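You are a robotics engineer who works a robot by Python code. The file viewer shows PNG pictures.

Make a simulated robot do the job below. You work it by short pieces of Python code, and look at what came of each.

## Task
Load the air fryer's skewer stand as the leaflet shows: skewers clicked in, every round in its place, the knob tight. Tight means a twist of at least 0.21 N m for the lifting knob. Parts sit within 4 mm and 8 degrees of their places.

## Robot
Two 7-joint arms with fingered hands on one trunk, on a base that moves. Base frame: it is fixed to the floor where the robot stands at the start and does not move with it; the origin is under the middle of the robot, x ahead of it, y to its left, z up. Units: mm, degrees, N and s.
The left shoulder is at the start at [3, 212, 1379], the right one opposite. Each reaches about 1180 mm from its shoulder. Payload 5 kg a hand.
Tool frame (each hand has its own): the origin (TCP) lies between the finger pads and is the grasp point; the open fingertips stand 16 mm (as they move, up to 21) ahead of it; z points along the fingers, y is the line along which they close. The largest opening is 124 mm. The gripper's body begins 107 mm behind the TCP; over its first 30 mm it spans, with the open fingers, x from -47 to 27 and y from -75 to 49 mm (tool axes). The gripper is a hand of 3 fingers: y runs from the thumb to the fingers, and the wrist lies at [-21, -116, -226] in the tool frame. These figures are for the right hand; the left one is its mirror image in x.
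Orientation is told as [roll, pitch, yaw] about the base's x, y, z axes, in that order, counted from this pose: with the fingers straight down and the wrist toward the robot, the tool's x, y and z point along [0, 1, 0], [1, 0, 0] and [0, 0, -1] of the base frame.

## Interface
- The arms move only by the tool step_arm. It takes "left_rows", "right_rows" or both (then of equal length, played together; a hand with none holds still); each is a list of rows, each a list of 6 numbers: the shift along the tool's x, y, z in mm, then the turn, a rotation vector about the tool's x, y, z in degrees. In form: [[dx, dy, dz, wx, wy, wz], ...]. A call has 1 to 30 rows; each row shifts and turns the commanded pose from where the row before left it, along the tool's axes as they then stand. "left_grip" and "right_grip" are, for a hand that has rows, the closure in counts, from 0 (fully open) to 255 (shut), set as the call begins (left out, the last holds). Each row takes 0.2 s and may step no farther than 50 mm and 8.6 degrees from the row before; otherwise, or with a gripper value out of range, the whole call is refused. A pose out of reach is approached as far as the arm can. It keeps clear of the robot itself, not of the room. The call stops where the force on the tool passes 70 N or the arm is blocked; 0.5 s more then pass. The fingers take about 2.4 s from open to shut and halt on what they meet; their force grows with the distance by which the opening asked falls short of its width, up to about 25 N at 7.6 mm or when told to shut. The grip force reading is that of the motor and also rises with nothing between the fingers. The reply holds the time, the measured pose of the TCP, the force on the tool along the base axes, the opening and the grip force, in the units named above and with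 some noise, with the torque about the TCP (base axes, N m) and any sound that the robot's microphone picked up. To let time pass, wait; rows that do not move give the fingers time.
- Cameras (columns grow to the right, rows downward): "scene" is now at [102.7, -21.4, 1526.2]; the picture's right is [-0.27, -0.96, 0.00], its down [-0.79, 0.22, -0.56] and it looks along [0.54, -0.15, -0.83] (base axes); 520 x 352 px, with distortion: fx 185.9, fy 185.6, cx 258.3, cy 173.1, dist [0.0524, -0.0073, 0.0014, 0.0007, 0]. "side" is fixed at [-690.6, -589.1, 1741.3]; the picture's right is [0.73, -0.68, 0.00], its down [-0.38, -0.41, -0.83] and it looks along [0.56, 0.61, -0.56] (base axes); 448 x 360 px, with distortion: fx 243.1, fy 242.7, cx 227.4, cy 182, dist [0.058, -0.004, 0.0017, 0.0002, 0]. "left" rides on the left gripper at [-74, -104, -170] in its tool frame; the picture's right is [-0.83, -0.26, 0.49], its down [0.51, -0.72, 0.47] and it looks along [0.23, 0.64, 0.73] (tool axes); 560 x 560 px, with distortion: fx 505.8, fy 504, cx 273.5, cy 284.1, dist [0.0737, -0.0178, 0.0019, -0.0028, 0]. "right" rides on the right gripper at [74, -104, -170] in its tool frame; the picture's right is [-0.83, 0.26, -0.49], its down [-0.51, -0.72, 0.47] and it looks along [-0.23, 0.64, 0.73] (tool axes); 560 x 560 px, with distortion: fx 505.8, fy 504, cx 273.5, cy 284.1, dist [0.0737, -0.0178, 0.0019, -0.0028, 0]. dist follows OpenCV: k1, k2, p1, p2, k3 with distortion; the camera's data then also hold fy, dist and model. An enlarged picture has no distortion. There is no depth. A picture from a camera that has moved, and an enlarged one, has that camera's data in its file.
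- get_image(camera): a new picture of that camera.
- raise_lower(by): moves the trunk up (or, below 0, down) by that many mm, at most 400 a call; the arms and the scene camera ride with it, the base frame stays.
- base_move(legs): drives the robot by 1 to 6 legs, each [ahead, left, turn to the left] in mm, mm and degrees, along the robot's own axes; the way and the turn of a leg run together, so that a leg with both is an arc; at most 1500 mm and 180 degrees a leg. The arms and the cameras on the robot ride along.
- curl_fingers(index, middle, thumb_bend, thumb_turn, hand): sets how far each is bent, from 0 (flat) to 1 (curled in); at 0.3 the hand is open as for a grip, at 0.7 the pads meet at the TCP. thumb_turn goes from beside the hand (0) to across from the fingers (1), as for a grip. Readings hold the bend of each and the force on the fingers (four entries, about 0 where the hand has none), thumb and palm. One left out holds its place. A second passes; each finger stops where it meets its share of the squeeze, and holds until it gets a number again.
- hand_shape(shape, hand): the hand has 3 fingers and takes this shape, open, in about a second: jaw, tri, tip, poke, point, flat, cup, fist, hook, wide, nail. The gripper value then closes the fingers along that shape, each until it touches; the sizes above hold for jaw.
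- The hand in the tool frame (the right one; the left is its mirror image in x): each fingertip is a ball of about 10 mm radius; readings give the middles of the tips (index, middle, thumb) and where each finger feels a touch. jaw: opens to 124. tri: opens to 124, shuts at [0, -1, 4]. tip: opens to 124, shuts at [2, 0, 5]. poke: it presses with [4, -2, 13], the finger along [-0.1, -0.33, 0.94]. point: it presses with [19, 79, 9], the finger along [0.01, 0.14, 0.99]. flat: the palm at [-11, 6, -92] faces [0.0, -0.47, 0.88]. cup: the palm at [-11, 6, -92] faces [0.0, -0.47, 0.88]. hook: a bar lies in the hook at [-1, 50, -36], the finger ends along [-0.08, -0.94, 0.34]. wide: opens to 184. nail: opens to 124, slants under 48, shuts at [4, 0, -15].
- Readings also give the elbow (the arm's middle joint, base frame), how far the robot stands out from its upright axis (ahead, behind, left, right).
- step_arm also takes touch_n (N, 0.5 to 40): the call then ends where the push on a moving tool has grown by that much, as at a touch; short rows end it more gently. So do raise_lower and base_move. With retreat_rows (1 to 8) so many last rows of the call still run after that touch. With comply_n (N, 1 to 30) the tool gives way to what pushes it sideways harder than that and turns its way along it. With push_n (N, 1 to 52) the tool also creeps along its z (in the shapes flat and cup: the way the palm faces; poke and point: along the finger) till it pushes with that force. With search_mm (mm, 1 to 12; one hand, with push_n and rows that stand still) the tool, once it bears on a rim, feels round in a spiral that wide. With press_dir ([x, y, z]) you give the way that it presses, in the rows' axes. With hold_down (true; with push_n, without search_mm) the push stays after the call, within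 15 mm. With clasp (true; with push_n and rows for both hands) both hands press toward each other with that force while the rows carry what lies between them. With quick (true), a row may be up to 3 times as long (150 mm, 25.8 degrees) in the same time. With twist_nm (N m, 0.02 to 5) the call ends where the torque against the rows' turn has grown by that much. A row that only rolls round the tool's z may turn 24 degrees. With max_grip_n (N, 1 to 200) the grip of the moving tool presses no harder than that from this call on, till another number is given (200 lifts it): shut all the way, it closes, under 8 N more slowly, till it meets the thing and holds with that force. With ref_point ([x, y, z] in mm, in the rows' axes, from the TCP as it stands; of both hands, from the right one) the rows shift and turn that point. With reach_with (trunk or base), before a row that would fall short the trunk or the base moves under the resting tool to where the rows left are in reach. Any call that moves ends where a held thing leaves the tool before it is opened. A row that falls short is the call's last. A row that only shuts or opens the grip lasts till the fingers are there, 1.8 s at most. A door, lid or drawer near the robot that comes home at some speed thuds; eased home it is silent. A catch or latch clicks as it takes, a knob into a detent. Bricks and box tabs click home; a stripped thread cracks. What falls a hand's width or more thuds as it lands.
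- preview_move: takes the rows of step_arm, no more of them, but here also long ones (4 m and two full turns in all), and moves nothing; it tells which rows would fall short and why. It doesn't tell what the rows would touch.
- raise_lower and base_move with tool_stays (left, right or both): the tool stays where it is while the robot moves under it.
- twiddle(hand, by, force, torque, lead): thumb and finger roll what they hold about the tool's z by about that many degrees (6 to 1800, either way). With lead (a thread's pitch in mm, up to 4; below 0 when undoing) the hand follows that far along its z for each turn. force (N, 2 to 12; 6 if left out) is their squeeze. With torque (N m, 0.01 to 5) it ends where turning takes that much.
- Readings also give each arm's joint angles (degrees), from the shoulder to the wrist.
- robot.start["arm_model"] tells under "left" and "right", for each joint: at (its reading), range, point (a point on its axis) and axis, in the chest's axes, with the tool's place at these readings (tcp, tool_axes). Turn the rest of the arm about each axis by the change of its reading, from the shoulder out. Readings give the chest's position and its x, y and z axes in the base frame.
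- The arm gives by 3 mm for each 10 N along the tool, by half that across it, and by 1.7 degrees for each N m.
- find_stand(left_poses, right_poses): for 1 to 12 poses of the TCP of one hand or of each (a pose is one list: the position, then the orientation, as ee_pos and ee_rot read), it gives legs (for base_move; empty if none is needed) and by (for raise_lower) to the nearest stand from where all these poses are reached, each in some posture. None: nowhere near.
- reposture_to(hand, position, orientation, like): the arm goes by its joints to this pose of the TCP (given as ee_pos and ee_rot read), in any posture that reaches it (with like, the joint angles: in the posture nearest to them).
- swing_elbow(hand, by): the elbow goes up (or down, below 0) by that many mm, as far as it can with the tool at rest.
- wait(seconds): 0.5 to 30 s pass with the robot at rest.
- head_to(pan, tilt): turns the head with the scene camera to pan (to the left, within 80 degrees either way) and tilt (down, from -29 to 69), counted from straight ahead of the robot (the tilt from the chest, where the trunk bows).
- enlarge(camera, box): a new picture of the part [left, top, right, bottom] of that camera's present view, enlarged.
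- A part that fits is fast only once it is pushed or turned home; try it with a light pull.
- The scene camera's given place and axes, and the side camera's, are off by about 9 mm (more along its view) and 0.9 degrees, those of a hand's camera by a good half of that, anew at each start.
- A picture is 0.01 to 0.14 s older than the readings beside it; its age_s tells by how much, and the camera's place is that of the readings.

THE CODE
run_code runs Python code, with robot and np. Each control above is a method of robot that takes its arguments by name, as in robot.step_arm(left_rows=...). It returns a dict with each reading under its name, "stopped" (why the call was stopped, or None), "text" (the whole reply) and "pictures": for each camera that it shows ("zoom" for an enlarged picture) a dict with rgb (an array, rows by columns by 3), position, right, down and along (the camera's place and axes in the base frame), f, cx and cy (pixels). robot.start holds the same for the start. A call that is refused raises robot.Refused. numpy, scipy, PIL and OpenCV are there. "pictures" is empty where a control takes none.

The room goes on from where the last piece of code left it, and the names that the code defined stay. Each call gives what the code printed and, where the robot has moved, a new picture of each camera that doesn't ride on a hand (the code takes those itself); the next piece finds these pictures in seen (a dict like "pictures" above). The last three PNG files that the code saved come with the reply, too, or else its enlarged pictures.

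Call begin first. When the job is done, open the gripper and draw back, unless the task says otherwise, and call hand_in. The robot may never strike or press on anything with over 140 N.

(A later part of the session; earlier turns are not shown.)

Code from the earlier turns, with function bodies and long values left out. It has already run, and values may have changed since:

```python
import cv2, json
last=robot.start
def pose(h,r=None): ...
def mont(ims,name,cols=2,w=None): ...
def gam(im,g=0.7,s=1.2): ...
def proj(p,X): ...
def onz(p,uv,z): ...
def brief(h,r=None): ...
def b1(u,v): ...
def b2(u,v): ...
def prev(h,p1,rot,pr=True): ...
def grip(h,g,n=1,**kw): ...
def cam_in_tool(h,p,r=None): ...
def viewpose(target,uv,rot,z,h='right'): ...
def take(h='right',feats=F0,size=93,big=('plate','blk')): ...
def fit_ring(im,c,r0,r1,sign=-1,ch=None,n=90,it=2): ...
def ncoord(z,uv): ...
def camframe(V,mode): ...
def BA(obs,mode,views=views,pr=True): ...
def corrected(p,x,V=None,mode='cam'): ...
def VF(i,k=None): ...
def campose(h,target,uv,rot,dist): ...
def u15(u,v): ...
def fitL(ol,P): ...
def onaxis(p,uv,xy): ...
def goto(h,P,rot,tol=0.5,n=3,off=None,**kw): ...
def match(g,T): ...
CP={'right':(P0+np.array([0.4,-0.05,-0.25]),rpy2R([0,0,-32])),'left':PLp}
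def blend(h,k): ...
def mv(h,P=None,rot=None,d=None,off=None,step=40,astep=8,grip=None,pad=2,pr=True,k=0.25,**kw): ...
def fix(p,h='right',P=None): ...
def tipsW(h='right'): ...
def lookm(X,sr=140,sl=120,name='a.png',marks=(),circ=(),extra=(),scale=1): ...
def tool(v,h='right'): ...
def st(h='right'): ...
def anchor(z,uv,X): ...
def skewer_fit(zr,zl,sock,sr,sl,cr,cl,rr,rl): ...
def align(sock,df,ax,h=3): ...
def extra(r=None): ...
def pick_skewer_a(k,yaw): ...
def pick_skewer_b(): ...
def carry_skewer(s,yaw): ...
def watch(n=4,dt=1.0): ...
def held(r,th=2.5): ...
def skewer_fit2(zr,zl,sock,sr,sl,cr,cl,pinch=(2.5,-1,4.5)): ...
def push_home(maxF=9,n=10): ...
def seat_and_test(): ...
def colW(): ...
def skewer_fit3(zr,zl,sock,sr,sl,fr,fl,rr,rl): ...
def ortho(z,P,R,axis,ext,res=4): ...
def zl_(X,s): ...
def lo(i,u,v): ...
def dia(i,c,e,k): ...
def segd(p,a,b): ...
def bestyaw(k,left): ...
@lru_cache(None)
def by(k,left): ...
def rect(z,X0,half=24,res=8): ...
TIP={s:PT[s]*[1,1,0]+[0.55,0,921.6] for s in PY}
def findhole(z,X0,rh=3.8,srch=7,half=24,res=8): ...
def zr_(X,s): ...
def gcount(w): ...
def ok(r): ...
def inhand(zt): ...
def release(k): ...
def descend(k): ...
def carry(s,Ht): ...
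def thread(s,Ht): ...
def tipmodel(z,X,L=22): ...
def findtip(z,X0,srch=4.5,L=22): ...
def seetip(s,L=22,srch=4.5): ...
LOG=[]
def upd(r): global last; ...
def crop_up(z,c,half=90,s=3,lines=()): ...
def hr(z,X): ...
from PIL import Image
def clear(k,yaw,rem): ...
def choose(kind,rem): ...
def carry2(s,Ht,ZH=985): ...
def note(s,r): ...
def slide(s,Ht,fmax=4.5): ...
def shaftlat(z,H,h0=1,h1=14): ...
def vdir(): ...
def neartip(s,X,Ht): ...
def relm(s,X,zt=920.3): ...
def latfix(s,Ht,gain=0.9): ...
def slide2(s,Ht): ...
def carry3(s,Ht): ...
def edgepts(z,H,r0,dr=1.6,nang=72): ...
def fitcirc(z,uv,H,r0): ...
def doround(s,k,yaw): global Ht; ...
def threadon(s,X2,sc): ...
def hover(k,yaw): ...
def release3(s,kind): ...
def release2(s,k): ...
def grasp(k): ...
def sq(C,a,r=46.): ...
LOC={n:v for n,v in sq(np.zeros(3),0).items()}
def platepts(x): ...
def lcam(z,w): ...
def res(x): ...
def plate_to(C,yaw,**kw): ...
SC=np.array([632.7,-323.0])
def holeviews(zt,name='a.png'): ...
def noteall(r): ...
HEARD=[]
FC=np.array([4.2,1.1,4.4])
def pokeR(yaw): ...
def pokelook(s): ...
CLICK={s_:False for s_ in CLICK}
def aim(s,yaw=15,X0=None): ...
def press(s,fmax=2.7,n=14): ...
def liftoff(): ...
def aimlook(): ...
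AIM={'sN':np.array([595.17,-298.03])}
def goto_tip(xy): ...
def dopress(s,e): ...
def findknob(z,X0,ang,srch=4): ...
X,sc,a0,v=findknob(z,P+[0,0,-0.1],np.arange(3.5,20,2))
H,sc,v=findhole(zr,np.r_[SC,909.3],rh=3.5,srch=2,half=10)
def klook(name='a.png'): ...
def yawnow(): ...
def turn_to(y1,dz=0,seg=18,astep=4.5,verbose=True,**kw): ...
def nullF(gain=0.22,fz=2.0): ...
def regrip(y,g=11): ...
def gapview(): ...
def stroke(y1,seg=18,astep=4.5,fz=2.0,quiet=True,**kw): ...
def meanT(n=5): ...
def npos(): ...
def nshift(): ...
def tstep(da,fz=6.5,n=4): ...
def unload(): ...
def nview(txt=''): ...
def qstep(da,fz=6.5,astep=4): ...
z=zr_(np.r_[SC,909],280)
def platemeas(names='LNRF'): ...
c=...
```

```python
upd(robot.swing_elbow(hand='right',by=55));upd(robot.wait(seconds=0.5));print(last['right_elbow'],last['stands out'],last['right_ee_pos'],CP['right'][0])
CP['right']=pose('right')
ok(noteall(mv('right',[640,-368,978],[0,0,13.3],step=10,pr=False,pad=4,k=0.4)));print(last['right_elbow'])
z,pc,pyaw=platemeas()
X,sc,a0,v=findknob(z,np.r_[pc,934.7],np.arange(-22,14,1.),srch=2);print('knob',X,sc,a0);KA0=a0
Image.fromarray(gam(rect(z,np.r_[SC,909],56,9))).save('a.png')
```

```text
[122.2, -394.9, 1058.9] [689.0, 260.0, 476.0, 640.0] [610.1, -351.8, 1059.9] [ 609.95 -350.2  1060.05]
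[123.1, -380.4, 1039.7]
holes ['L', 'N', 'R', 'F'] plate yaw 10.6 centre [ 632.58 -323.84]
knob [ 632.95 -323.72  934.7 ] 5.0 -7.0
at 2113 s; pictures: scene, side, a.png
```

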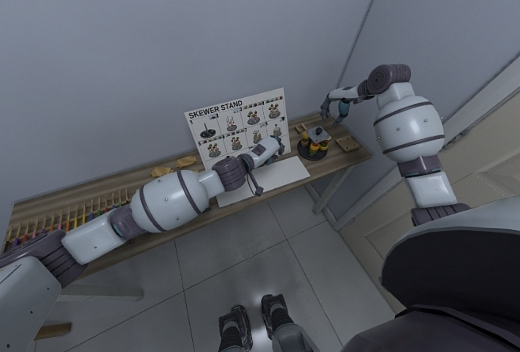

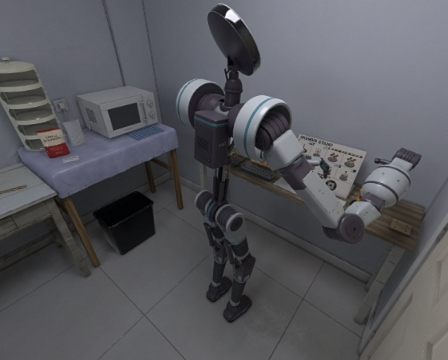

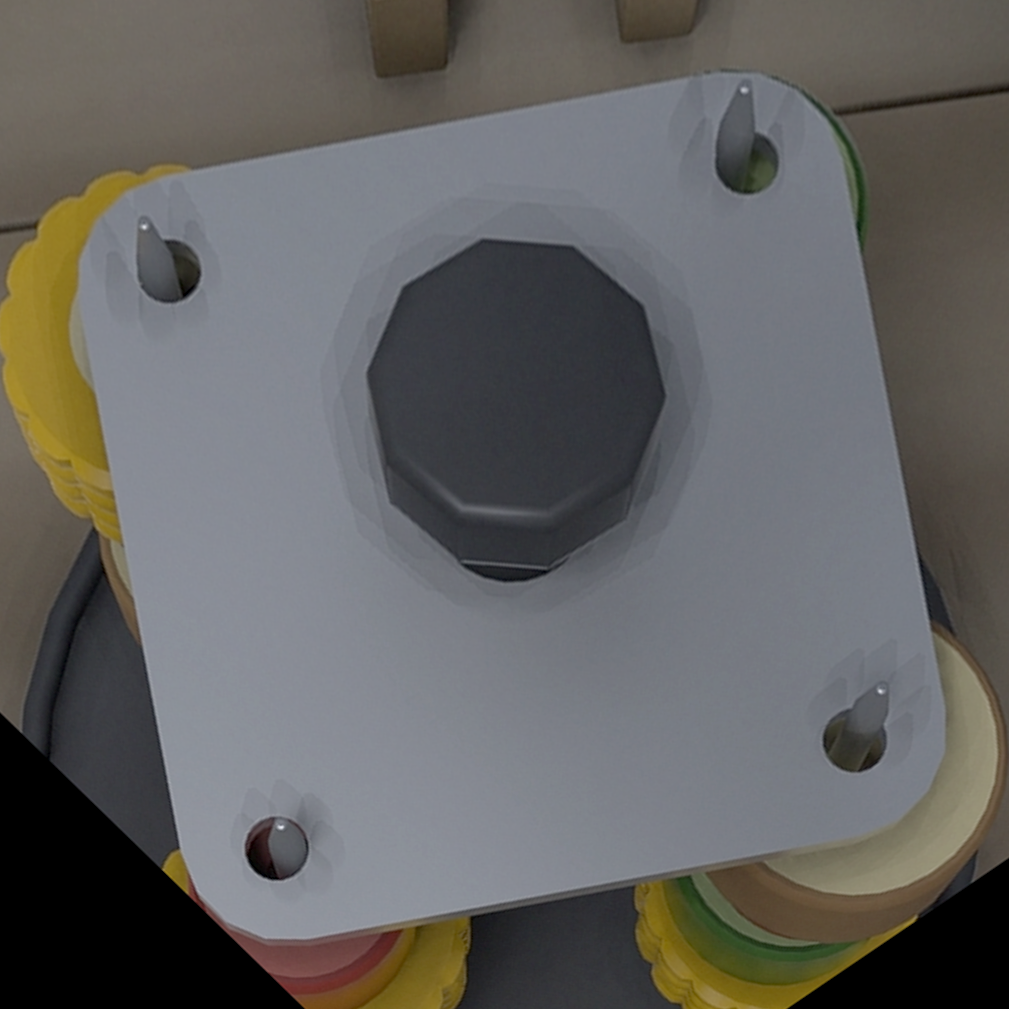

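```python
PO2=np.array([1.8,-0.3,0])
ok(noteall(mv('right',np.r_[pc,960],[0,0,10.6],off=PO2,step=6,grip=gcount(93),pr=False,pad=6,k=0.2)));st()
ok(noteall(mv('right',np.r_[pc,912.3],off=PO2,step=3,pr=False,pad=4,touch_n=2,k=0.2)));st()
zl=zl_(np.r_[SC,912],150);zr=zr_(np.r_[SC,909],400);mont([gam(zl['rgb']),gam(zr['rgb'])],'a.png')
```

```text
right t=2115.8 pos=[632.3, -324.8, 960.5] rot=[0.1, 0.0, 10.5] F=[0.2, 1.0, 0.2] T=[-0.02, -0.01, 0.04] w=92.2 gf=0.1 stop=None ff [0.1, 0.0, 0.0, 0.0, 0.0, 0.0] tips [[13.1, 56.0, 4.8], [-11.7, 56.1, 5.6], [-0.1, -58.2, 4.7]] meanF [0.19, 0.22, -0.01]
right t=2120.0 pos=[631.8, -324.8, 912.3] rot=[0.1, 0.0, 10.5] F=[0.0, 0.2, 0.1] T=[0.0, -0.05, 0.02] w=92.2 gf=0.0 stop=None ff [0.0, 0.0, 0.0, 0.1, 0.0, 0.1] tips [[13.1, 56.0, 4.8], [-11.7, 56.1, 5.6], [-0.1, -58.2, 4.7]] meanF [0.11, 0.13, -0.27]
at 2120 s; pictures: scene, side, a.png
```

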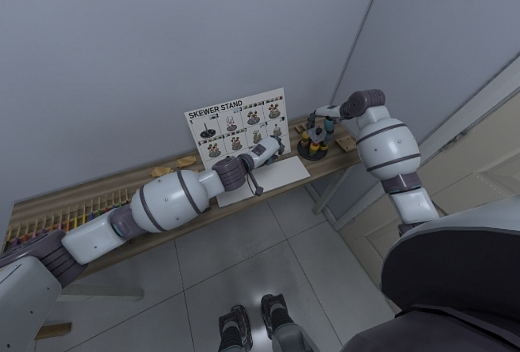

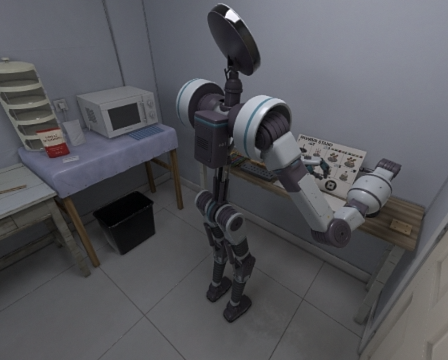

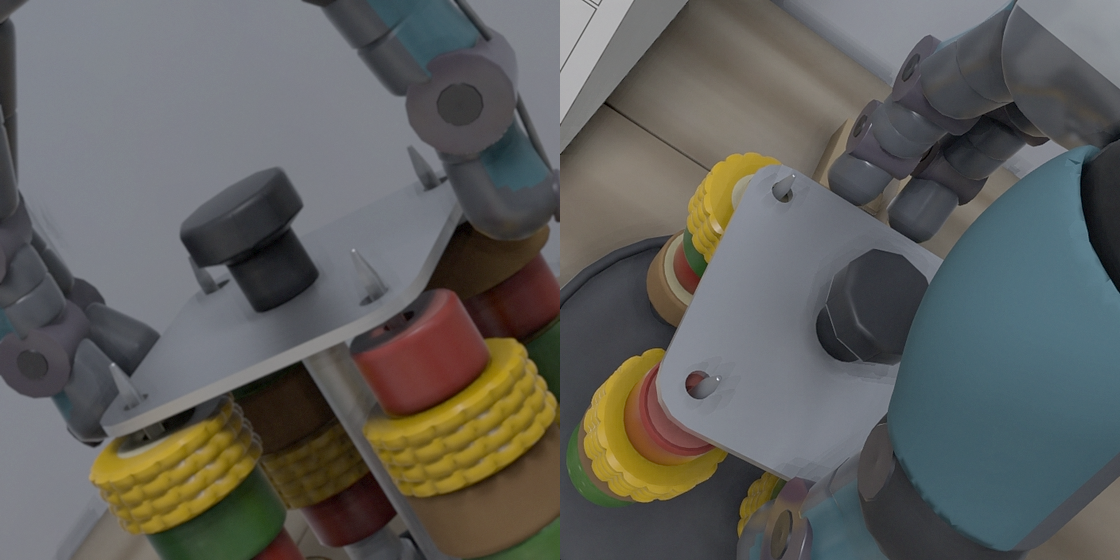

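```python
def hview(txt=''):
    out=[]
    for n in 'NL':
        X=np.r_[pc,909]+sq(np.zeros(3),11.5)[n];z=zr_(X,93);im=gam(rect(z,X+[2,0,0],8,14)).copy();cv2.putText(im,txt,(3,15),0,0.45,(255,0,0));out.append(im)
    return np.vstack(out)
HV=[hview('open')]
r=noteall(grip('right',gcount(70),n=7,max_grip_n=7));st();print(r.get('right_touch'),r.get('heard'));HV.append(hview('gripped'))
nh=len(HEARD)
for i in range(3):
    P,R=CP['right'];C=P+R@PO2+nullF(gain=0.12,fz=0)*[1,1,0.5]
    r=noteall(mv('right',C,[0,0,yawnow()+0.8],off=PO2,astep=0.4,pr=False,pad=3,k=0));T,_=meanT(2)
    print(round(yawnow(),1),r['right_ee_rot'],T,last['right_mean force'],last['right_finger forces'],r.get('heard'));HV.append(hview('%.1f'%yawnow()))
    if len(HEARD)>nh or abs(T[2])>0.2:break
Image.fromarray(np.hstack(HV)).save('a.png')
```

```text
right t=2122.7 pos=[631.9, -324.5, 912.1] rot=[0.1, 0.0, 10.5] F=[2.7, 0.1, -0.3] T=[-0.02, -0.05, 0.0] w=80.4 gf=6.8 stop=None ff [4.9, 4.0, 0.1, 0.0, 6.5, 0.0] tips [[12.3, 51.3, 4.6], [-12.0, 51.5, 4.6], [0.7, -50.9, 2.9]] meanF [0.92, 0.15, 0.1]
[[12.8, 43.6, 5.3], [-12.2, 42.6, 4.6], [-0.4, -42.5, 3.1]] None
11.4 [0.1, 0.1, 10.9] [ 0.   -0.01 -0.06] [3.34, -0.33, -0.06] [4.9, 4.1, 0.1, 0.0, 6.4, 0.0] None
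12.2 [0.0, -0.1, 11.5] [-0.05  0.07 -0.17] [3.66, -0.72, -0.24] [5.2, 4.0, 0.0, 0.0, 5.9, 0.0] None
13.0 [0.0, 0.1, 12.2] [-0.01  0.04 -0.24] [2.49, -0.87, 0.03] [5.3, 3.6, 0.0, 0.0, 6.2, 0.0] None
at 2130 s; pictures: scene, side, a.png
```

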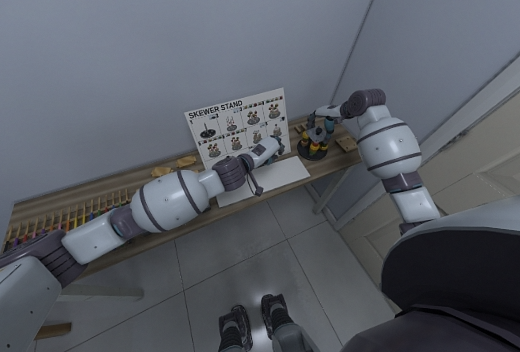

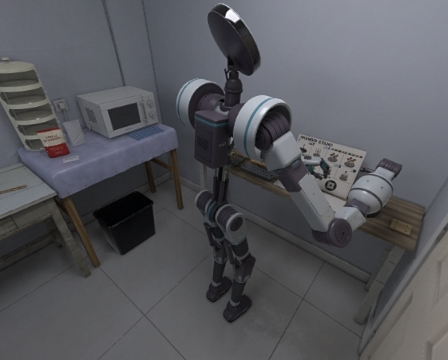

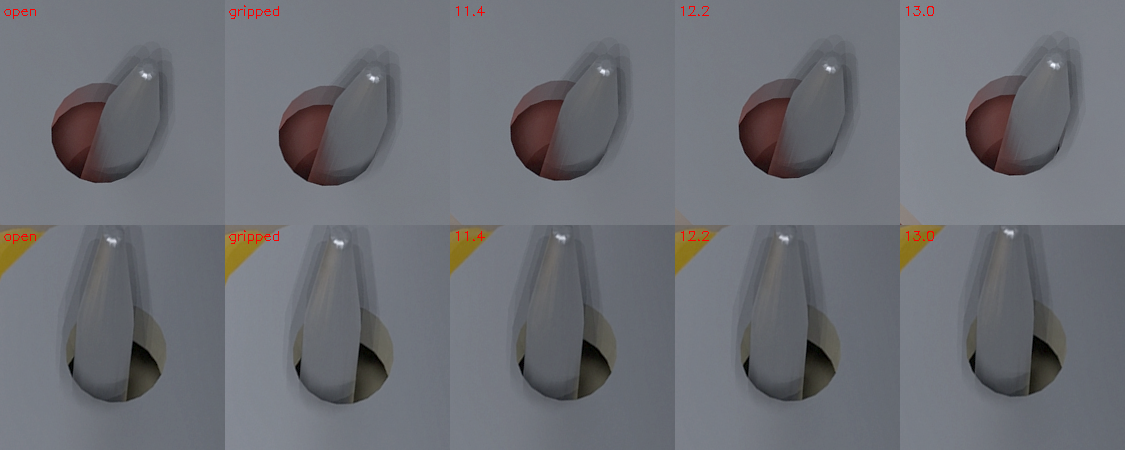

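```python
HV=[HV[-1]]
for i in range(5):
    P,R=CP['right'];C=P+R@PO2+nullF(gain=0.15,fz=0.5)*[1,1,0.5]
    da=0.5 if T[2]>-0.3 else 0.0
    r=noteall(mv('right',C,[0,0,yawnow()+da],off=PO2,astep=0.5,pr=False,pad=3,k=0));T,_=meanT(4)
    print(round(yawnow(),1),r['right_ee_rot'],T,last['right_mean force'],last['right_finger forces'],last.get('right_touch'),nshift(),r.get('heard'));HV.append(hview('%.1f'%yawnow()))
    if len(HEARD)>nh:break
Image.fromarray(np.hstack(HV)).save('a.png')
```

```text
13.5 [-0.1, 0.2, 12.8] [-0.02  0.03 -0.24] [0.21, -0.52, 0.08] [4.4, 3.1, 0.1, 0.0, 6.9, 0.0] [[12.0, 43.3, 5.9], [-12.4, 43.0, 5.1], [-1.8, -43.0, 4.1]] (np.int64(-2), np.int64(1), 0.84) None
14.0 [-0.1, 0.3, 12.8] [-0.02  0.03 -0.22] [0.17, -0.81, -0.16] [4.4, 3.1, 0.0, 0.0, 7.1, 0.0] [[11.7, 42.4, 5.2], [-12.2, 43.4, 4.9], [-0.6, -43.0, 4.1]] (np.int64(-2), np.int64(1), 0.84) None
14.5 [0.1, 0.3, 13.4] [-0.    0.02 -0.29] [1.03, -0.56, 0.07] [4.5, 3.0, 0.0, 0.1, 7.0, 0.0] [[13.4, 42.9, 5.0], [-12.3, 41.5, 5.3], [-0.4, -43.3, 3.7]] (np.int64(-1), np.int64(1), 0.84) None
15.0 [0.1, 0.3, 14.1] [-0.01  0.   -0.24] [1.03, -0.48, 0.46] [4.8, 2.8, 0.0, 0.0, 7.2, 0.1] [[13.6, 43.8, 5.8], [-12.1, 42.0, 5.0], [-0.4, -42.9, 4.0]] (np.int64(-2), np.int64(1), 0.84) None
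15.5 [0.4, 0.0, 14.6] [-0.04  0.03 -0.29] [0.08, -0.62, 0.32] [4.8, 2.8, 0.0, 0.0, 7.4, 0.0] [[13.4, 44.4, 5.0], [-12.0, 41.9, 5.2], [-0.9, -44.1, 4.1]] (np.int64(-2), np.int64(1), 0.85) None
at 2145 s; pictures: scene, side, a.png
```

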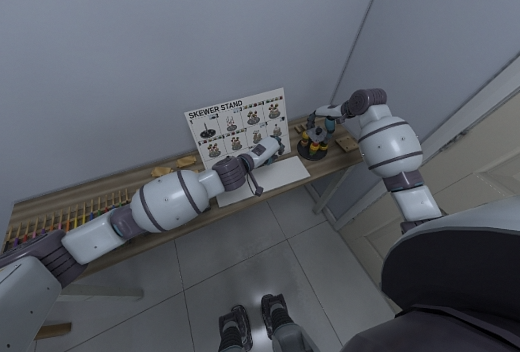

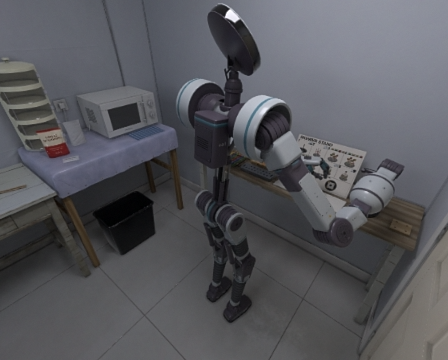

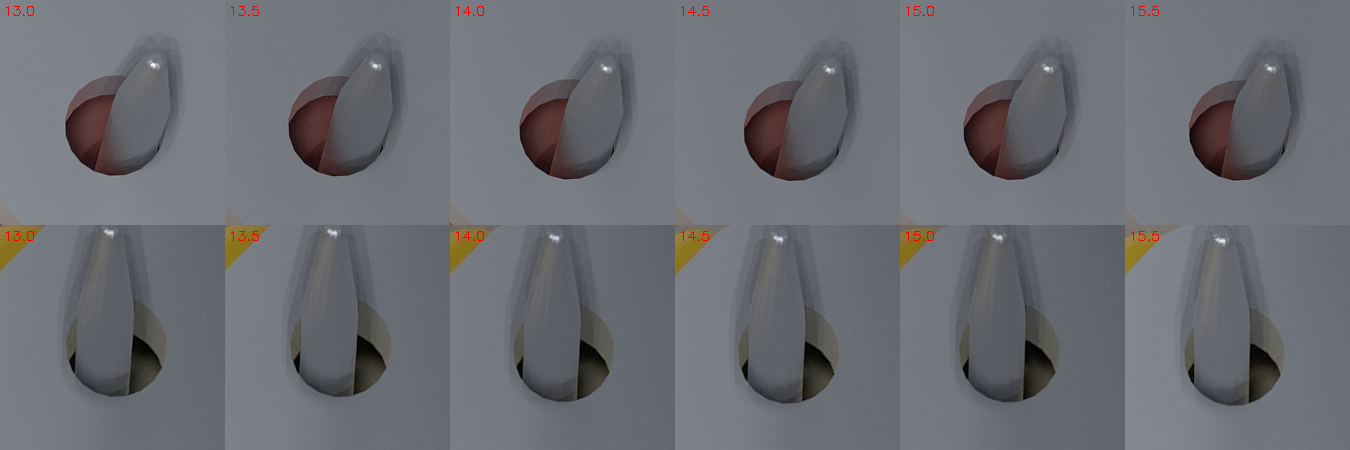

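```python
HV=[HV[-1]]
for i in range(5):
    P,R=CP['right'];C=P+R@PO2+nullF(gain=0.15,fz=0.3)*[1,1,0.5]
    da=float(np.clip(T[2]*6,-1.3,0))
    r=noteall(mv('right',C,[0,0,yawnow()+da],off=PO2,astep=0.7,pr=False,pad=3,k=0));T,_=meanT(2)
    print(round(yawnow(),1),T,last['right_mean force'],r.get('heard'))
    if T[2]>-0.07:break
HV.append(hview('unwound'))
r=noteall(grip('right',gcount(96),n=5,max_grip_n=11));st();print(r.get('heard'));HV.append(hview('open'))
ok(noteall(mv('right',d=[0,0,25],step=4,pr=False,pad=0,touch_n=2.5,k=0)))
ok(noteall(mv('right',d=[0,0,40],step=8,pr=False,pad=0)))
ok(noteall(mv('right',[640,-368,978],[0,0,13.3],step=10,pr=False,pad=4,k=0.3)))
z,pc,pyaw=platemeas()
Image.fromarray(gam(rect(z,np.r_[SC,909],56,9))).save('a.png');Image.fromarray(np.hstack(HV)).save('b.png');print(HEARD[7:])
```

```text
14.2 [-0.04  0.07 -0.15] [-1.03, 1.02, 0.12] None
13.2 [-0.01  0.01 -0.06] [0.45, 0.54, 0.22] None
right t=2151.3 pos=[633.1, -325.5, 913.1] rot=[0.2, -0.2, 13.0] F=[1.3, -0.2, 0.0] T=[0.02, -0.01, 0.03] w=96.0 gf=0.0 stop=None ff [0.1, 0.0, 0.0, 0.0, 0.1, 0.0] tips [[12.5, 57.8, 4.9], [-12.3, 56.0, 4.7], [0.1, -58.7, 4.3]] meanF [0.18, 0.18, -0.04]
None
holes ['L', 'N', 'R', 'F'] plate yaw 10.97 centre [ 632.29 -323.38]
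[(2031.7, 'pop'), (2054.0, 'pop')]
at 2156 s; pictures: scene, side, a.png, b.png
```

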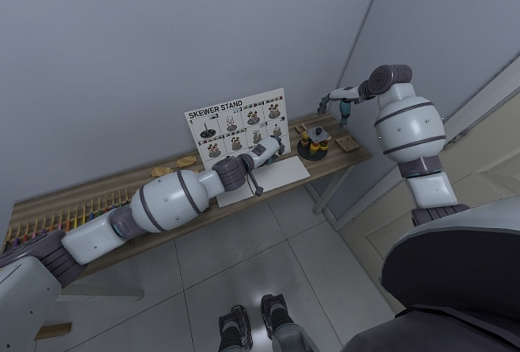

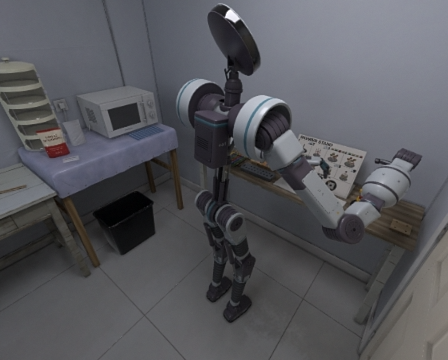

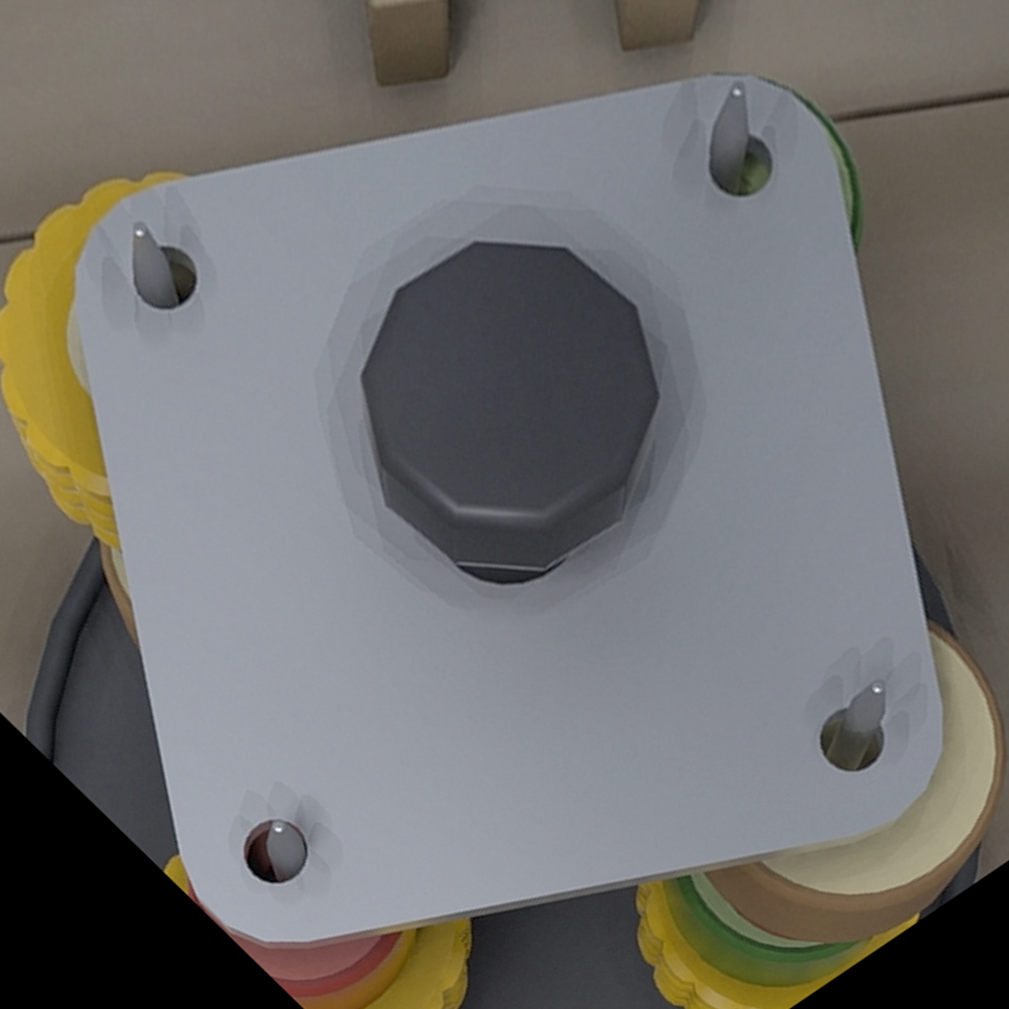

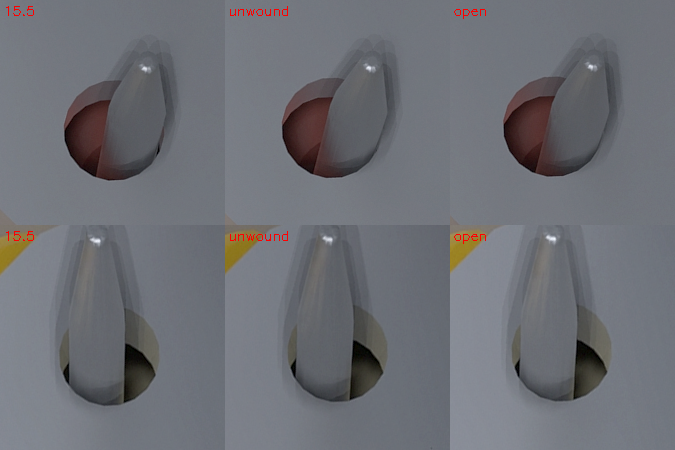

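```python
upd(robot.hand_shape(shape='poke',hand='right'));upd(robot.wait(seconds=1));print(last['right_fingertips'])
TP={n:onz(z,proj(z,np.r_[SC,909]+np.array([(504-q[1])/9,(504-q[0])/9,0])),920.3) for n,q in (('sL',(139,231)),('sF',(738,90)),('sN',(278,828)),('sR',(877,688)))}
for s_ in TP:print(s_,TP[s_],TP[s_][:2]-TIP[s_][:2],AIM[s_]-TIP[s_][:2])
def goto_tip(xy):
    zc=(CP['right'][0]+CP['right'][1]@FC)[2]
    if zc<955:ok(noteall(mv('right',d=[0,0,956-zc],step=6,pr=False,pad=0,k=0.1)))
    ok(noteall(mv('right',np.r_[xy,956],pokeR(15),off=FC,step=8,astep=3,pr=False,pad=0,k=0.15)))
    ok(noteall(mv('right',np.r_[xy,932.7],off=FC,step=3,pr=False,pad=4,k=0)));print(np.array(last['right_ee_pos'])-CP['right'][0],last['stands out'],last['right_fingertips'][0],last['right_mean force'])
    aimlook()
goto_tip(TP['sN'][:2]+[0.8,0.3])
```

```text
[[3.5, 12.6, 6.8], [-13.2, -4.3, -57.0], [50.5, 45.0, -36.5]]
sL [ 656.46 -284.21  920.3 ] [-0.14 -0.31] [1.3 0.2]
sF [ 671.38 -347.59  920.3 ] [-1.01 -0.12] [-1.   0.7]
sN [ 593.27 -298.91  920.3 ] [-0.23 -0.26] [1.67 0.62]
sR [ 608.08 -362.3   920.3 ] [ 0.08 -0.3 ] [0.8 0.4]
[-1.72  0.18 -0.25] [640.0, 260.0, 476.0, 623.0] [3.0, 11.6, 6.8] [0.11, 0.03, 0.01]
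right dir [-0.07 -1.  ] px/mm 14.7
right dir [-0.82 -0.57] px/mm 15.1
at 2166 s; pictures: scene, side, a.png
```

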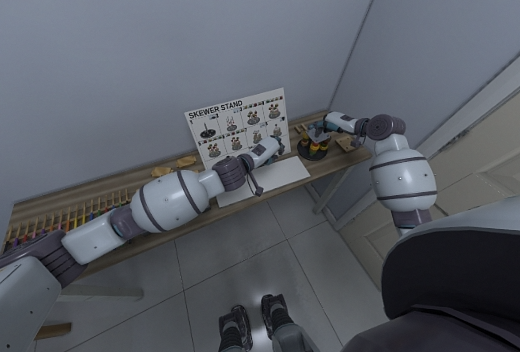

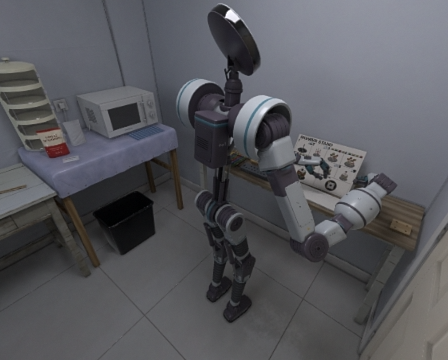

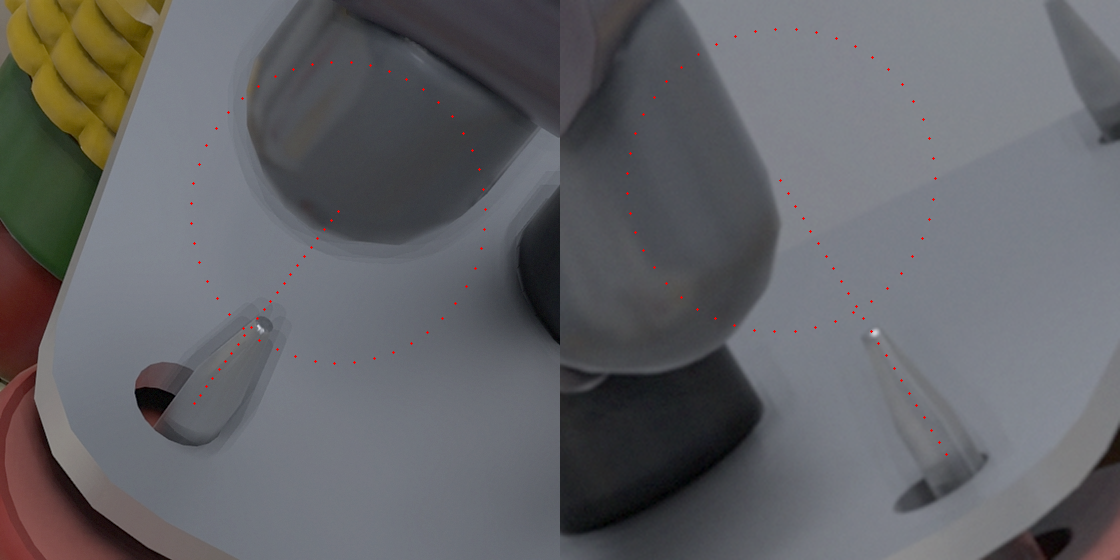

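```python
print(last['right_bend'],last['right_finger forces'],last['right_fingertips'])
ok(noteall(mv('right',d=[-15,0,65],step=10,pr=False,pad=1)))
upd(robot.hand_shape(shape='tri',hand='right'));upd(robot.wait(seconds=1));print(last['right_bend'],last['right_fingertips'])
grip('right',gcount(70),n=6);print(last['right_bend'],last['right_fingertips'])
upd(robot.hand_shape(shape='poke',hand='right'));print(last['right_bend'],last['right_fingertips']);upd(robot.wait(seconds=1.5));print(last['right_bend'],last['right_fingertips'],last['right_finger forces'])
```

```text
[0.63, 0.93, 0.0, 0.09] [0.0, 0.0, 0.0, 0.0, 0.1, 0.0] [[3.0, 11.6, 6.8], [-13.2, -4.3, -57.0], [51.7, 44.7, -37.2]]
[0.31, 0.3, 0.0, 0.0] [[11.9, 69.5, 4.2], [-12.8, 71.6, 5.0], [55.9, 47.4, -42.8]]
[0.47, 0.47, 0.0, 0.0] [[12.5, 44.3, 4.3], [-12.7, 45.0, 5.1], [56.8, 49.1, -43.8]]
[0.69, 0.9, 1.0, 0.93] [[4.2, 6.3, 4.8], [-13.6, -2.9, -51.2], [14.7, -0.9, -44.8]]
[0.7, 0.93, 1.0, 1.0] [[4.1, 2.7, 4.1], [-13.1, -4.1, -57.7], [8.4, -3.3, -50.1]] [0.1, 0.0, 0.0, 0.1, 0.1, 0.1]
at 2179 s; pictures: scene, side
```

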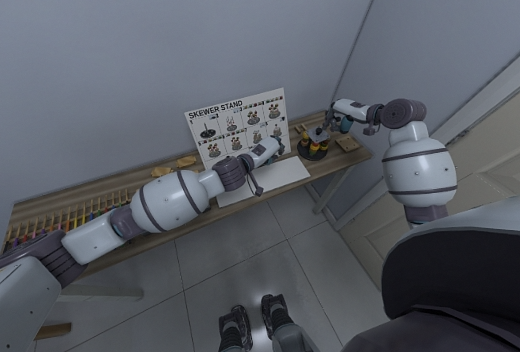

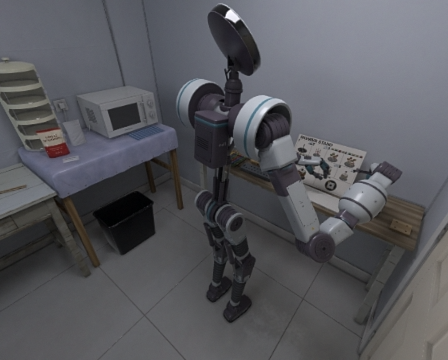

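```python
goto_tip(TP['sN'][:2]+[0.8,0.0])
```

```text
[-1.12  0.88  0.05] [640.0, 260.0, 476.0, 624.0] [4.1, 2.7, 4.1] [0.0, -0.2, -0.07]
right dir [-0.07 -1.  ] px/mm 14.7
right dir [-0.82 -0.57] px/mm 15.1
at 2183 s; pictures: scene, side, a.png
```

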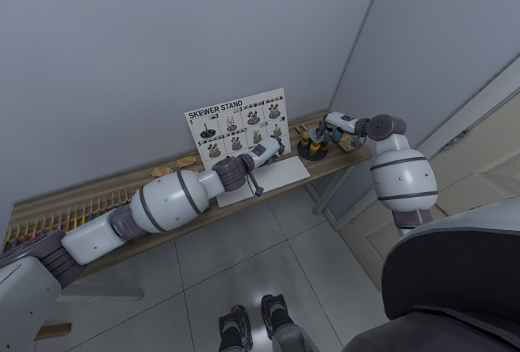

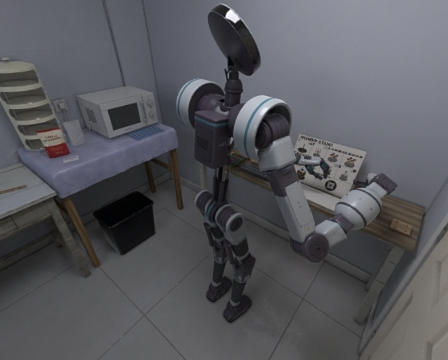

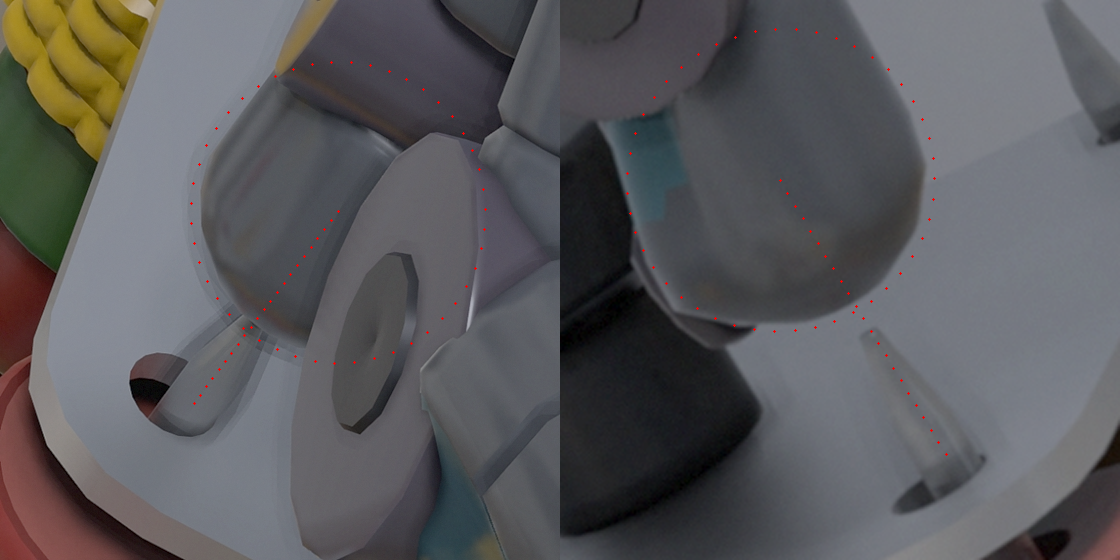

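```python
def press(s,fmax=2.35,n=22):
    hs=[];touched=False
    for i in range(n):
        r=noteall(mv('right',d=[0,0,-0.35 if touched else -0.5],step=1,pr=False,pad=3,k=0));F=np.array(r['right_mean force']);C=CP['right'][0]+CP['right'][1]@FC;ff=r['right_finger forces'][0]
        touched=touched or ff>0.4
        if touched or r.get('heard'):print(round(C[2],1),r['right_ee_pos'],F,ff,r.get('right_touch'),r['right_fingertips'][0],r.get('heard'))
        if r.get('heard'):hs.append(r['heard'])
        if r['stopped'] or ff>fmax or r.get('heard') or C[2]<925.8 or (np.hypot(*F[:2])>1.0 and touched):break
    return hs
CLICK={s_:None for s_ in CLICK}
dopress('sN',[-0.5,0.2])
goto_tip(TP['sL'][:2]+[0.4,0.2])
```

```text
928.7 [591.7, -303.2, 932.6] [0.24 0.03 0.98] 1.0 [[3.8, -1.9, 12.0], None, None] [4.9, 0.0, 4.7] None
928.4 [591.6, -303.1, 932.3] [0.69 0.11 1.75] 2.0 [[3.6, -0.9, 11.4], None, None] [5.4, 0.7, 3.8] None
928.0 [591.5, -303.1, 932.2] [ 0.72 -0.06  2.33] 2.0 [[3.9, -0.8, 11.3], None, None] [3.5, 1.0, 3.7] None
927.6 [591.1, -303.0, 932.5] [-0.11 -0.13  2.51] 2.5 [[3.8, -1.3, 11.9], None, None] [5.0, 0.9, 3.8] None
  >> heard: pop
lift heard pop
[] pop {'sN': None, 'sF': None, 'sL': None, 'sR': None} [ 0.07 -0.06]
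[ 0.3   0.27 -1.25] [704.0, 260.0, 476.0, 610.0] [5.0, 0.9, 3.8] [0.07, 0.0, -0.13]
right dir [-0.07 -1.  ] px/mm 14.7
right dir [-0.74 -0.68] px/mm 13.8
at 2201 s; pictures: scene, side, a.png
```

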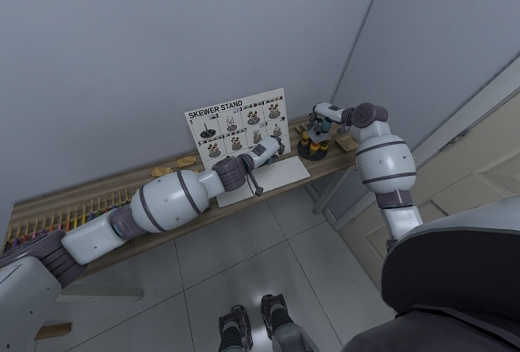

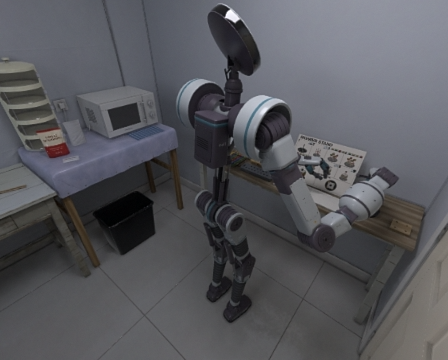

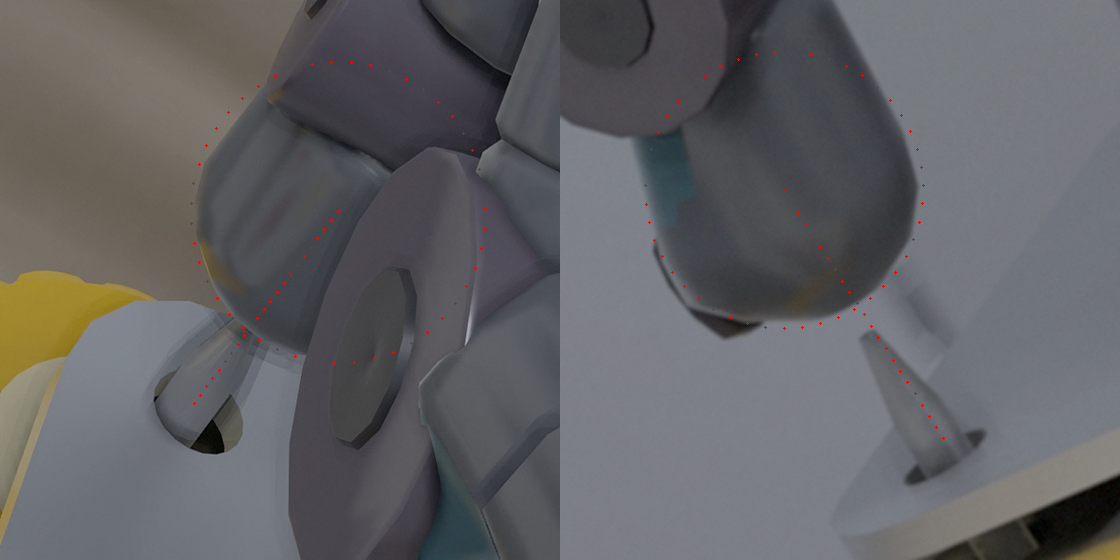

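```python
CLICK['sN']=False
dopress('sL',[0.7,0.0])
goto_tip(TP['sF'][:2]+[0.6,0.4])
```

```text
929.2 [655.5, -290.3, 931.7] [ 0.23 -0.07  0.99] 0.9 [[3.6, -2.5, 12.1], None, None] [4.3, 1.4, 3.3] None
928.8 [655.5, -290.3, 931.7] [-0.06 -0.06  1.07] 0.8 [[3.9, -1.2, 11.8], None, None] [4.3, 2.2, 4.5] None
  >> heard: pop
928.5 [656.8, -290.4, 932.6] [ 0.26 -0.05  1.47] 1.8 [[4.1, -1.1, 12.6], None, None] [4.2, 1.6, 3.3] pop
lift heard None
['pop'] None {'sN': False, 'sF': None, 'sL': None, 'sR': None} [ 0.96 -0.11]
[ 0.47 -1.34 -1.65] [719.0, 260.0, 476.0, 668.0] [5.7, 1.1, 4.5] [0.19, -0.08, -0.44]
right dir [-0.07 -1.  ] px/mm 14.7
right dir [-0.78 -0.63] px/mm 12.4
at 2216 s; pictures: scene, side, a.png
```

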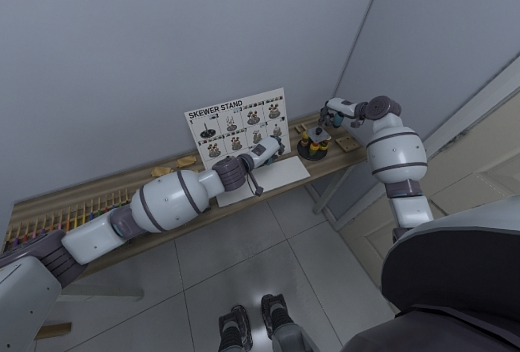

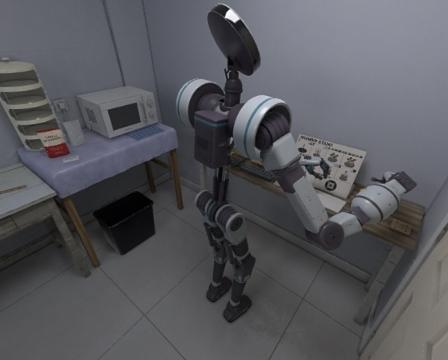

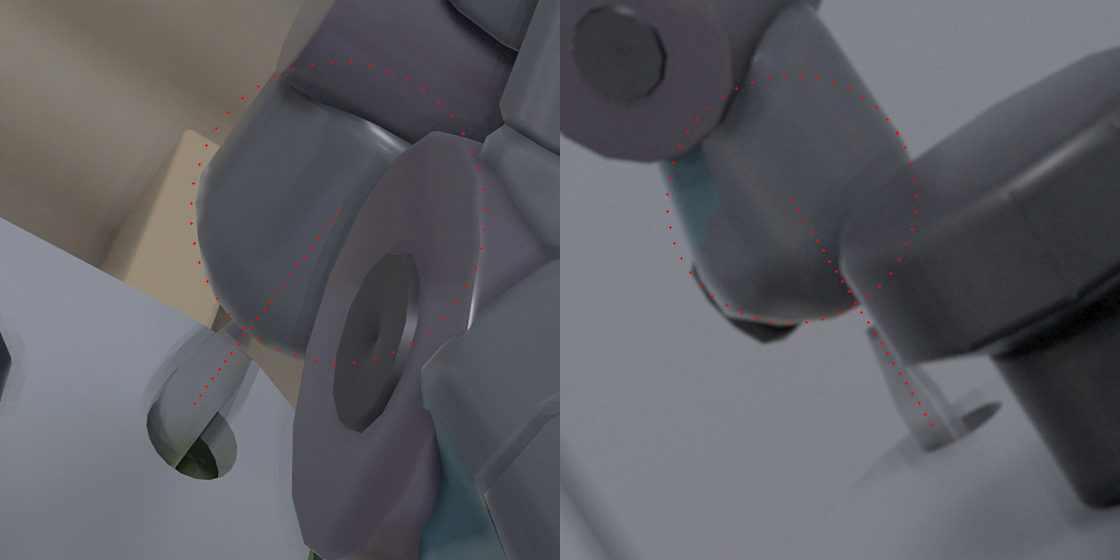

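```python
CLICK={s_:False for s_ in CLICK}
dopress('sF',[-0.2,0.2])
goto_tip(TP['sR'][:2]+[0.6,0.4])
```

```text
930.2 [669.7, -352.3, 931.7] [-0.06  0.31  0.15] 0.5 [[4.3, -2.2, 11.5], None, None] [5.7, 1.1, 4.5] None
929.8 [669.7, -352.2, 931.7] [0.03 0.35 0.66] 0.5 [[4.4, -2.2, 11.6], None, None] [4.8, -0.1, 3.6] None
929.5 [669.7, -352.2, 931.7] [0.   0.03 0.26] 0.5 [[4.1, -2.0, 12.3], None, None] [4.8, -0.1, 3.6] None
929.2 [669.6, -352.2, 931.2] [0.2  0.07 0.88] 1.5 [[3.8, -1.5, 12.4], None, None] [4.8, -0.1, 3.6] None
928.8 [669.7, -352.2, 931.2] [ 0.29 -0.22  1.25] 1.3 [[4.8, -4.9, 11.3], None, None] [4.9, -3.2, 1.5] None
  >> heard: snap
928.4 [670.5, -352.7, 932.4] [ 1.81 -0.48  1.75] 4.7 [[4.6, -1.9, 12.3], None, None] [5.2, -2.5, 2.3] snap
lift heard None
['snap'] None {'sN': False, 'sF': True, 'sL': False, 'sR': False} [-0.61  0.48]
[-0.63 -0.13  0.15] [654.0, 260.0, 476.0, 683.0] [4.8, 1.3, 4.4] [0.04, 0.09, 0.2]
right dir [-0.07 -1.  ] px/mm 14.7
right dir [-0.85 -0.52] px/mm 13.4
at 2233 s; pictures: scene, side, a.png
```

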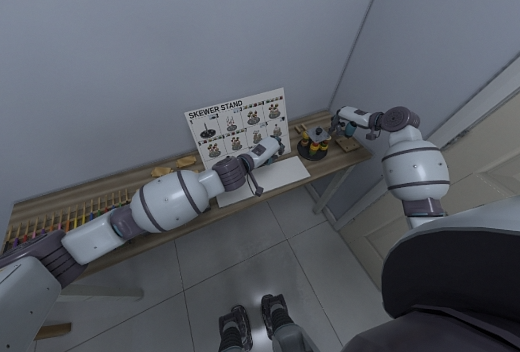

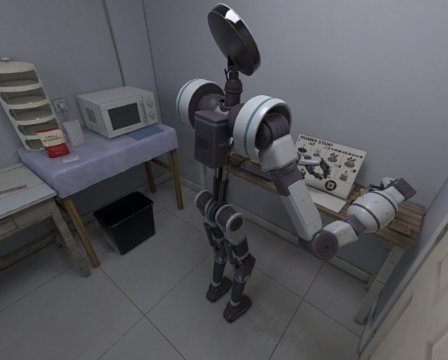

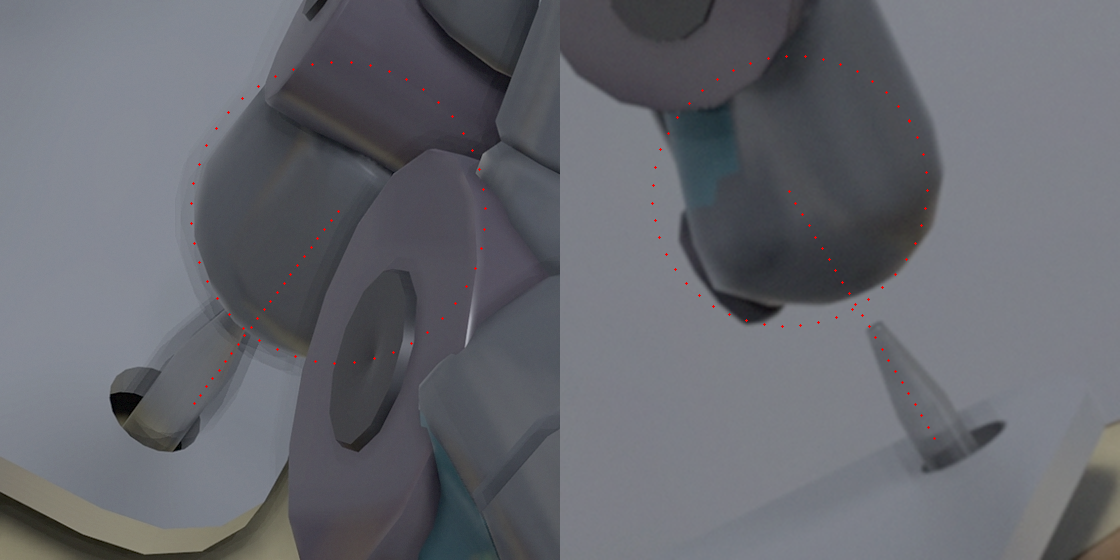

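```python
dopress('sR',[0.4,0.75])
goto_tip(TP['sN'][:2]+[0.9,0.4])
```

```text
928.7 [606.1, -365.9, 932.0] [-0.2  -0.42  0.94] 1.1 [[4.4, -1.2, 11.2], None, None] [3.3, 0.6, 3.9] None
928.4 [606.3, -365.9, 931.9] [-0.15 -0.14  1.11] 1.0 [[2.8, -2.0, 11.4], None, None] [3.3, 0.6, 3.9] None
  >> heard: snap
928.0 [606.0, -365.8, 931.6] [-0.09 -0.18  1.55] 2.1 [[3.9, -0.9, 11.6], None, None] [3.3, 0.6, 3.9] snap
lift heard None
['snap'] None {'sN': False, 'sF': True, 'sL': False, 'sR': True} [1.08 0.85]
[-0.12  0.08 -0.35] [640.0, 260.0, 476.0, 625.0] [3.3, 0.6, 3.9] [0.38, -0.2, -0.15]
right dir [-0.07 -1.  ] px/mm 14.7
right dir [-0.82 -0.57] px/mm 15.1
at 2250 s; pictures: scene, side, a.png
```

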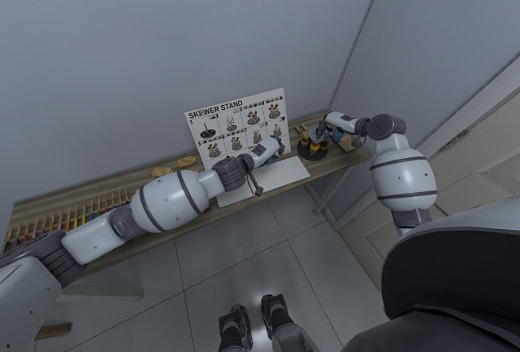

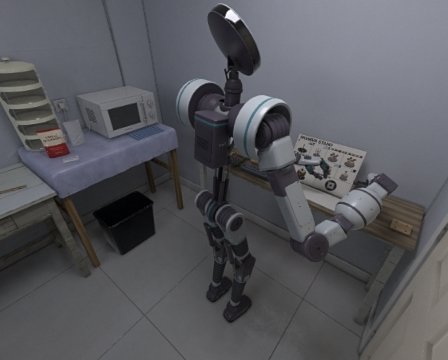

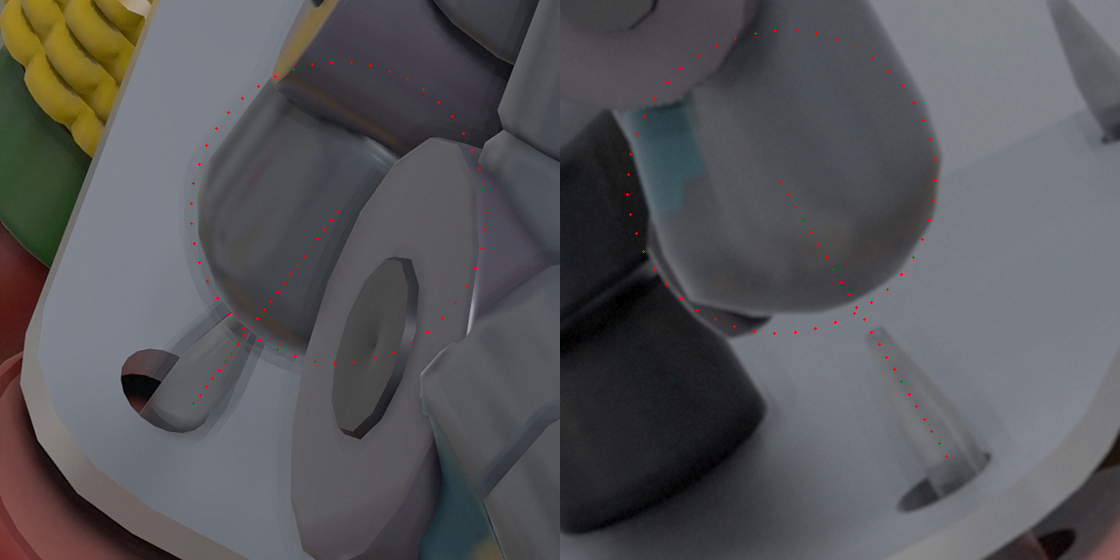

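```python
dopress('sN',[0.1,0.55])
goto_tip(TP['sL'][:2]+[1.0,0.6])
```

```text
928.7 [591.4, -304.7, 932.1] [0.2  0.08 1.29] 1.0 [[4.4, -1.4, 11.7], None, None] [3.3, 0.6, 3.9] None
928.4 [591.5, -304.6, 932.1] [-0.01 -0.19  0.81] 1.0 [[4.0, -0.8, 12.0], None, None] [3.3, 0.6, 3.9] None
  >> heard: snap
928.0 [591.3, -304.6, 931.7] [0.38 0.19 1.84] 2.0 [[4.3, -1.2, 12.1], None, None] [3.3, 0.6, 3.9] snap
lift heard None
['snap'] None {'sN': True, 'sF': True, 'sL': False, 'sR': True} [0.77 0.69]
[-1.41 -2.53  1.25] [703.0, 260.0, 476.0, 612.0] [3.3, 0.6, 3.9] [0.0, 0.08, -0.18]
right dir [-0.07 -1.  ] px/mm 14.7
right dir [-0.74 -0.68] px/mm 13.8
at 2266 s; pictures: scene, side, a.png
```

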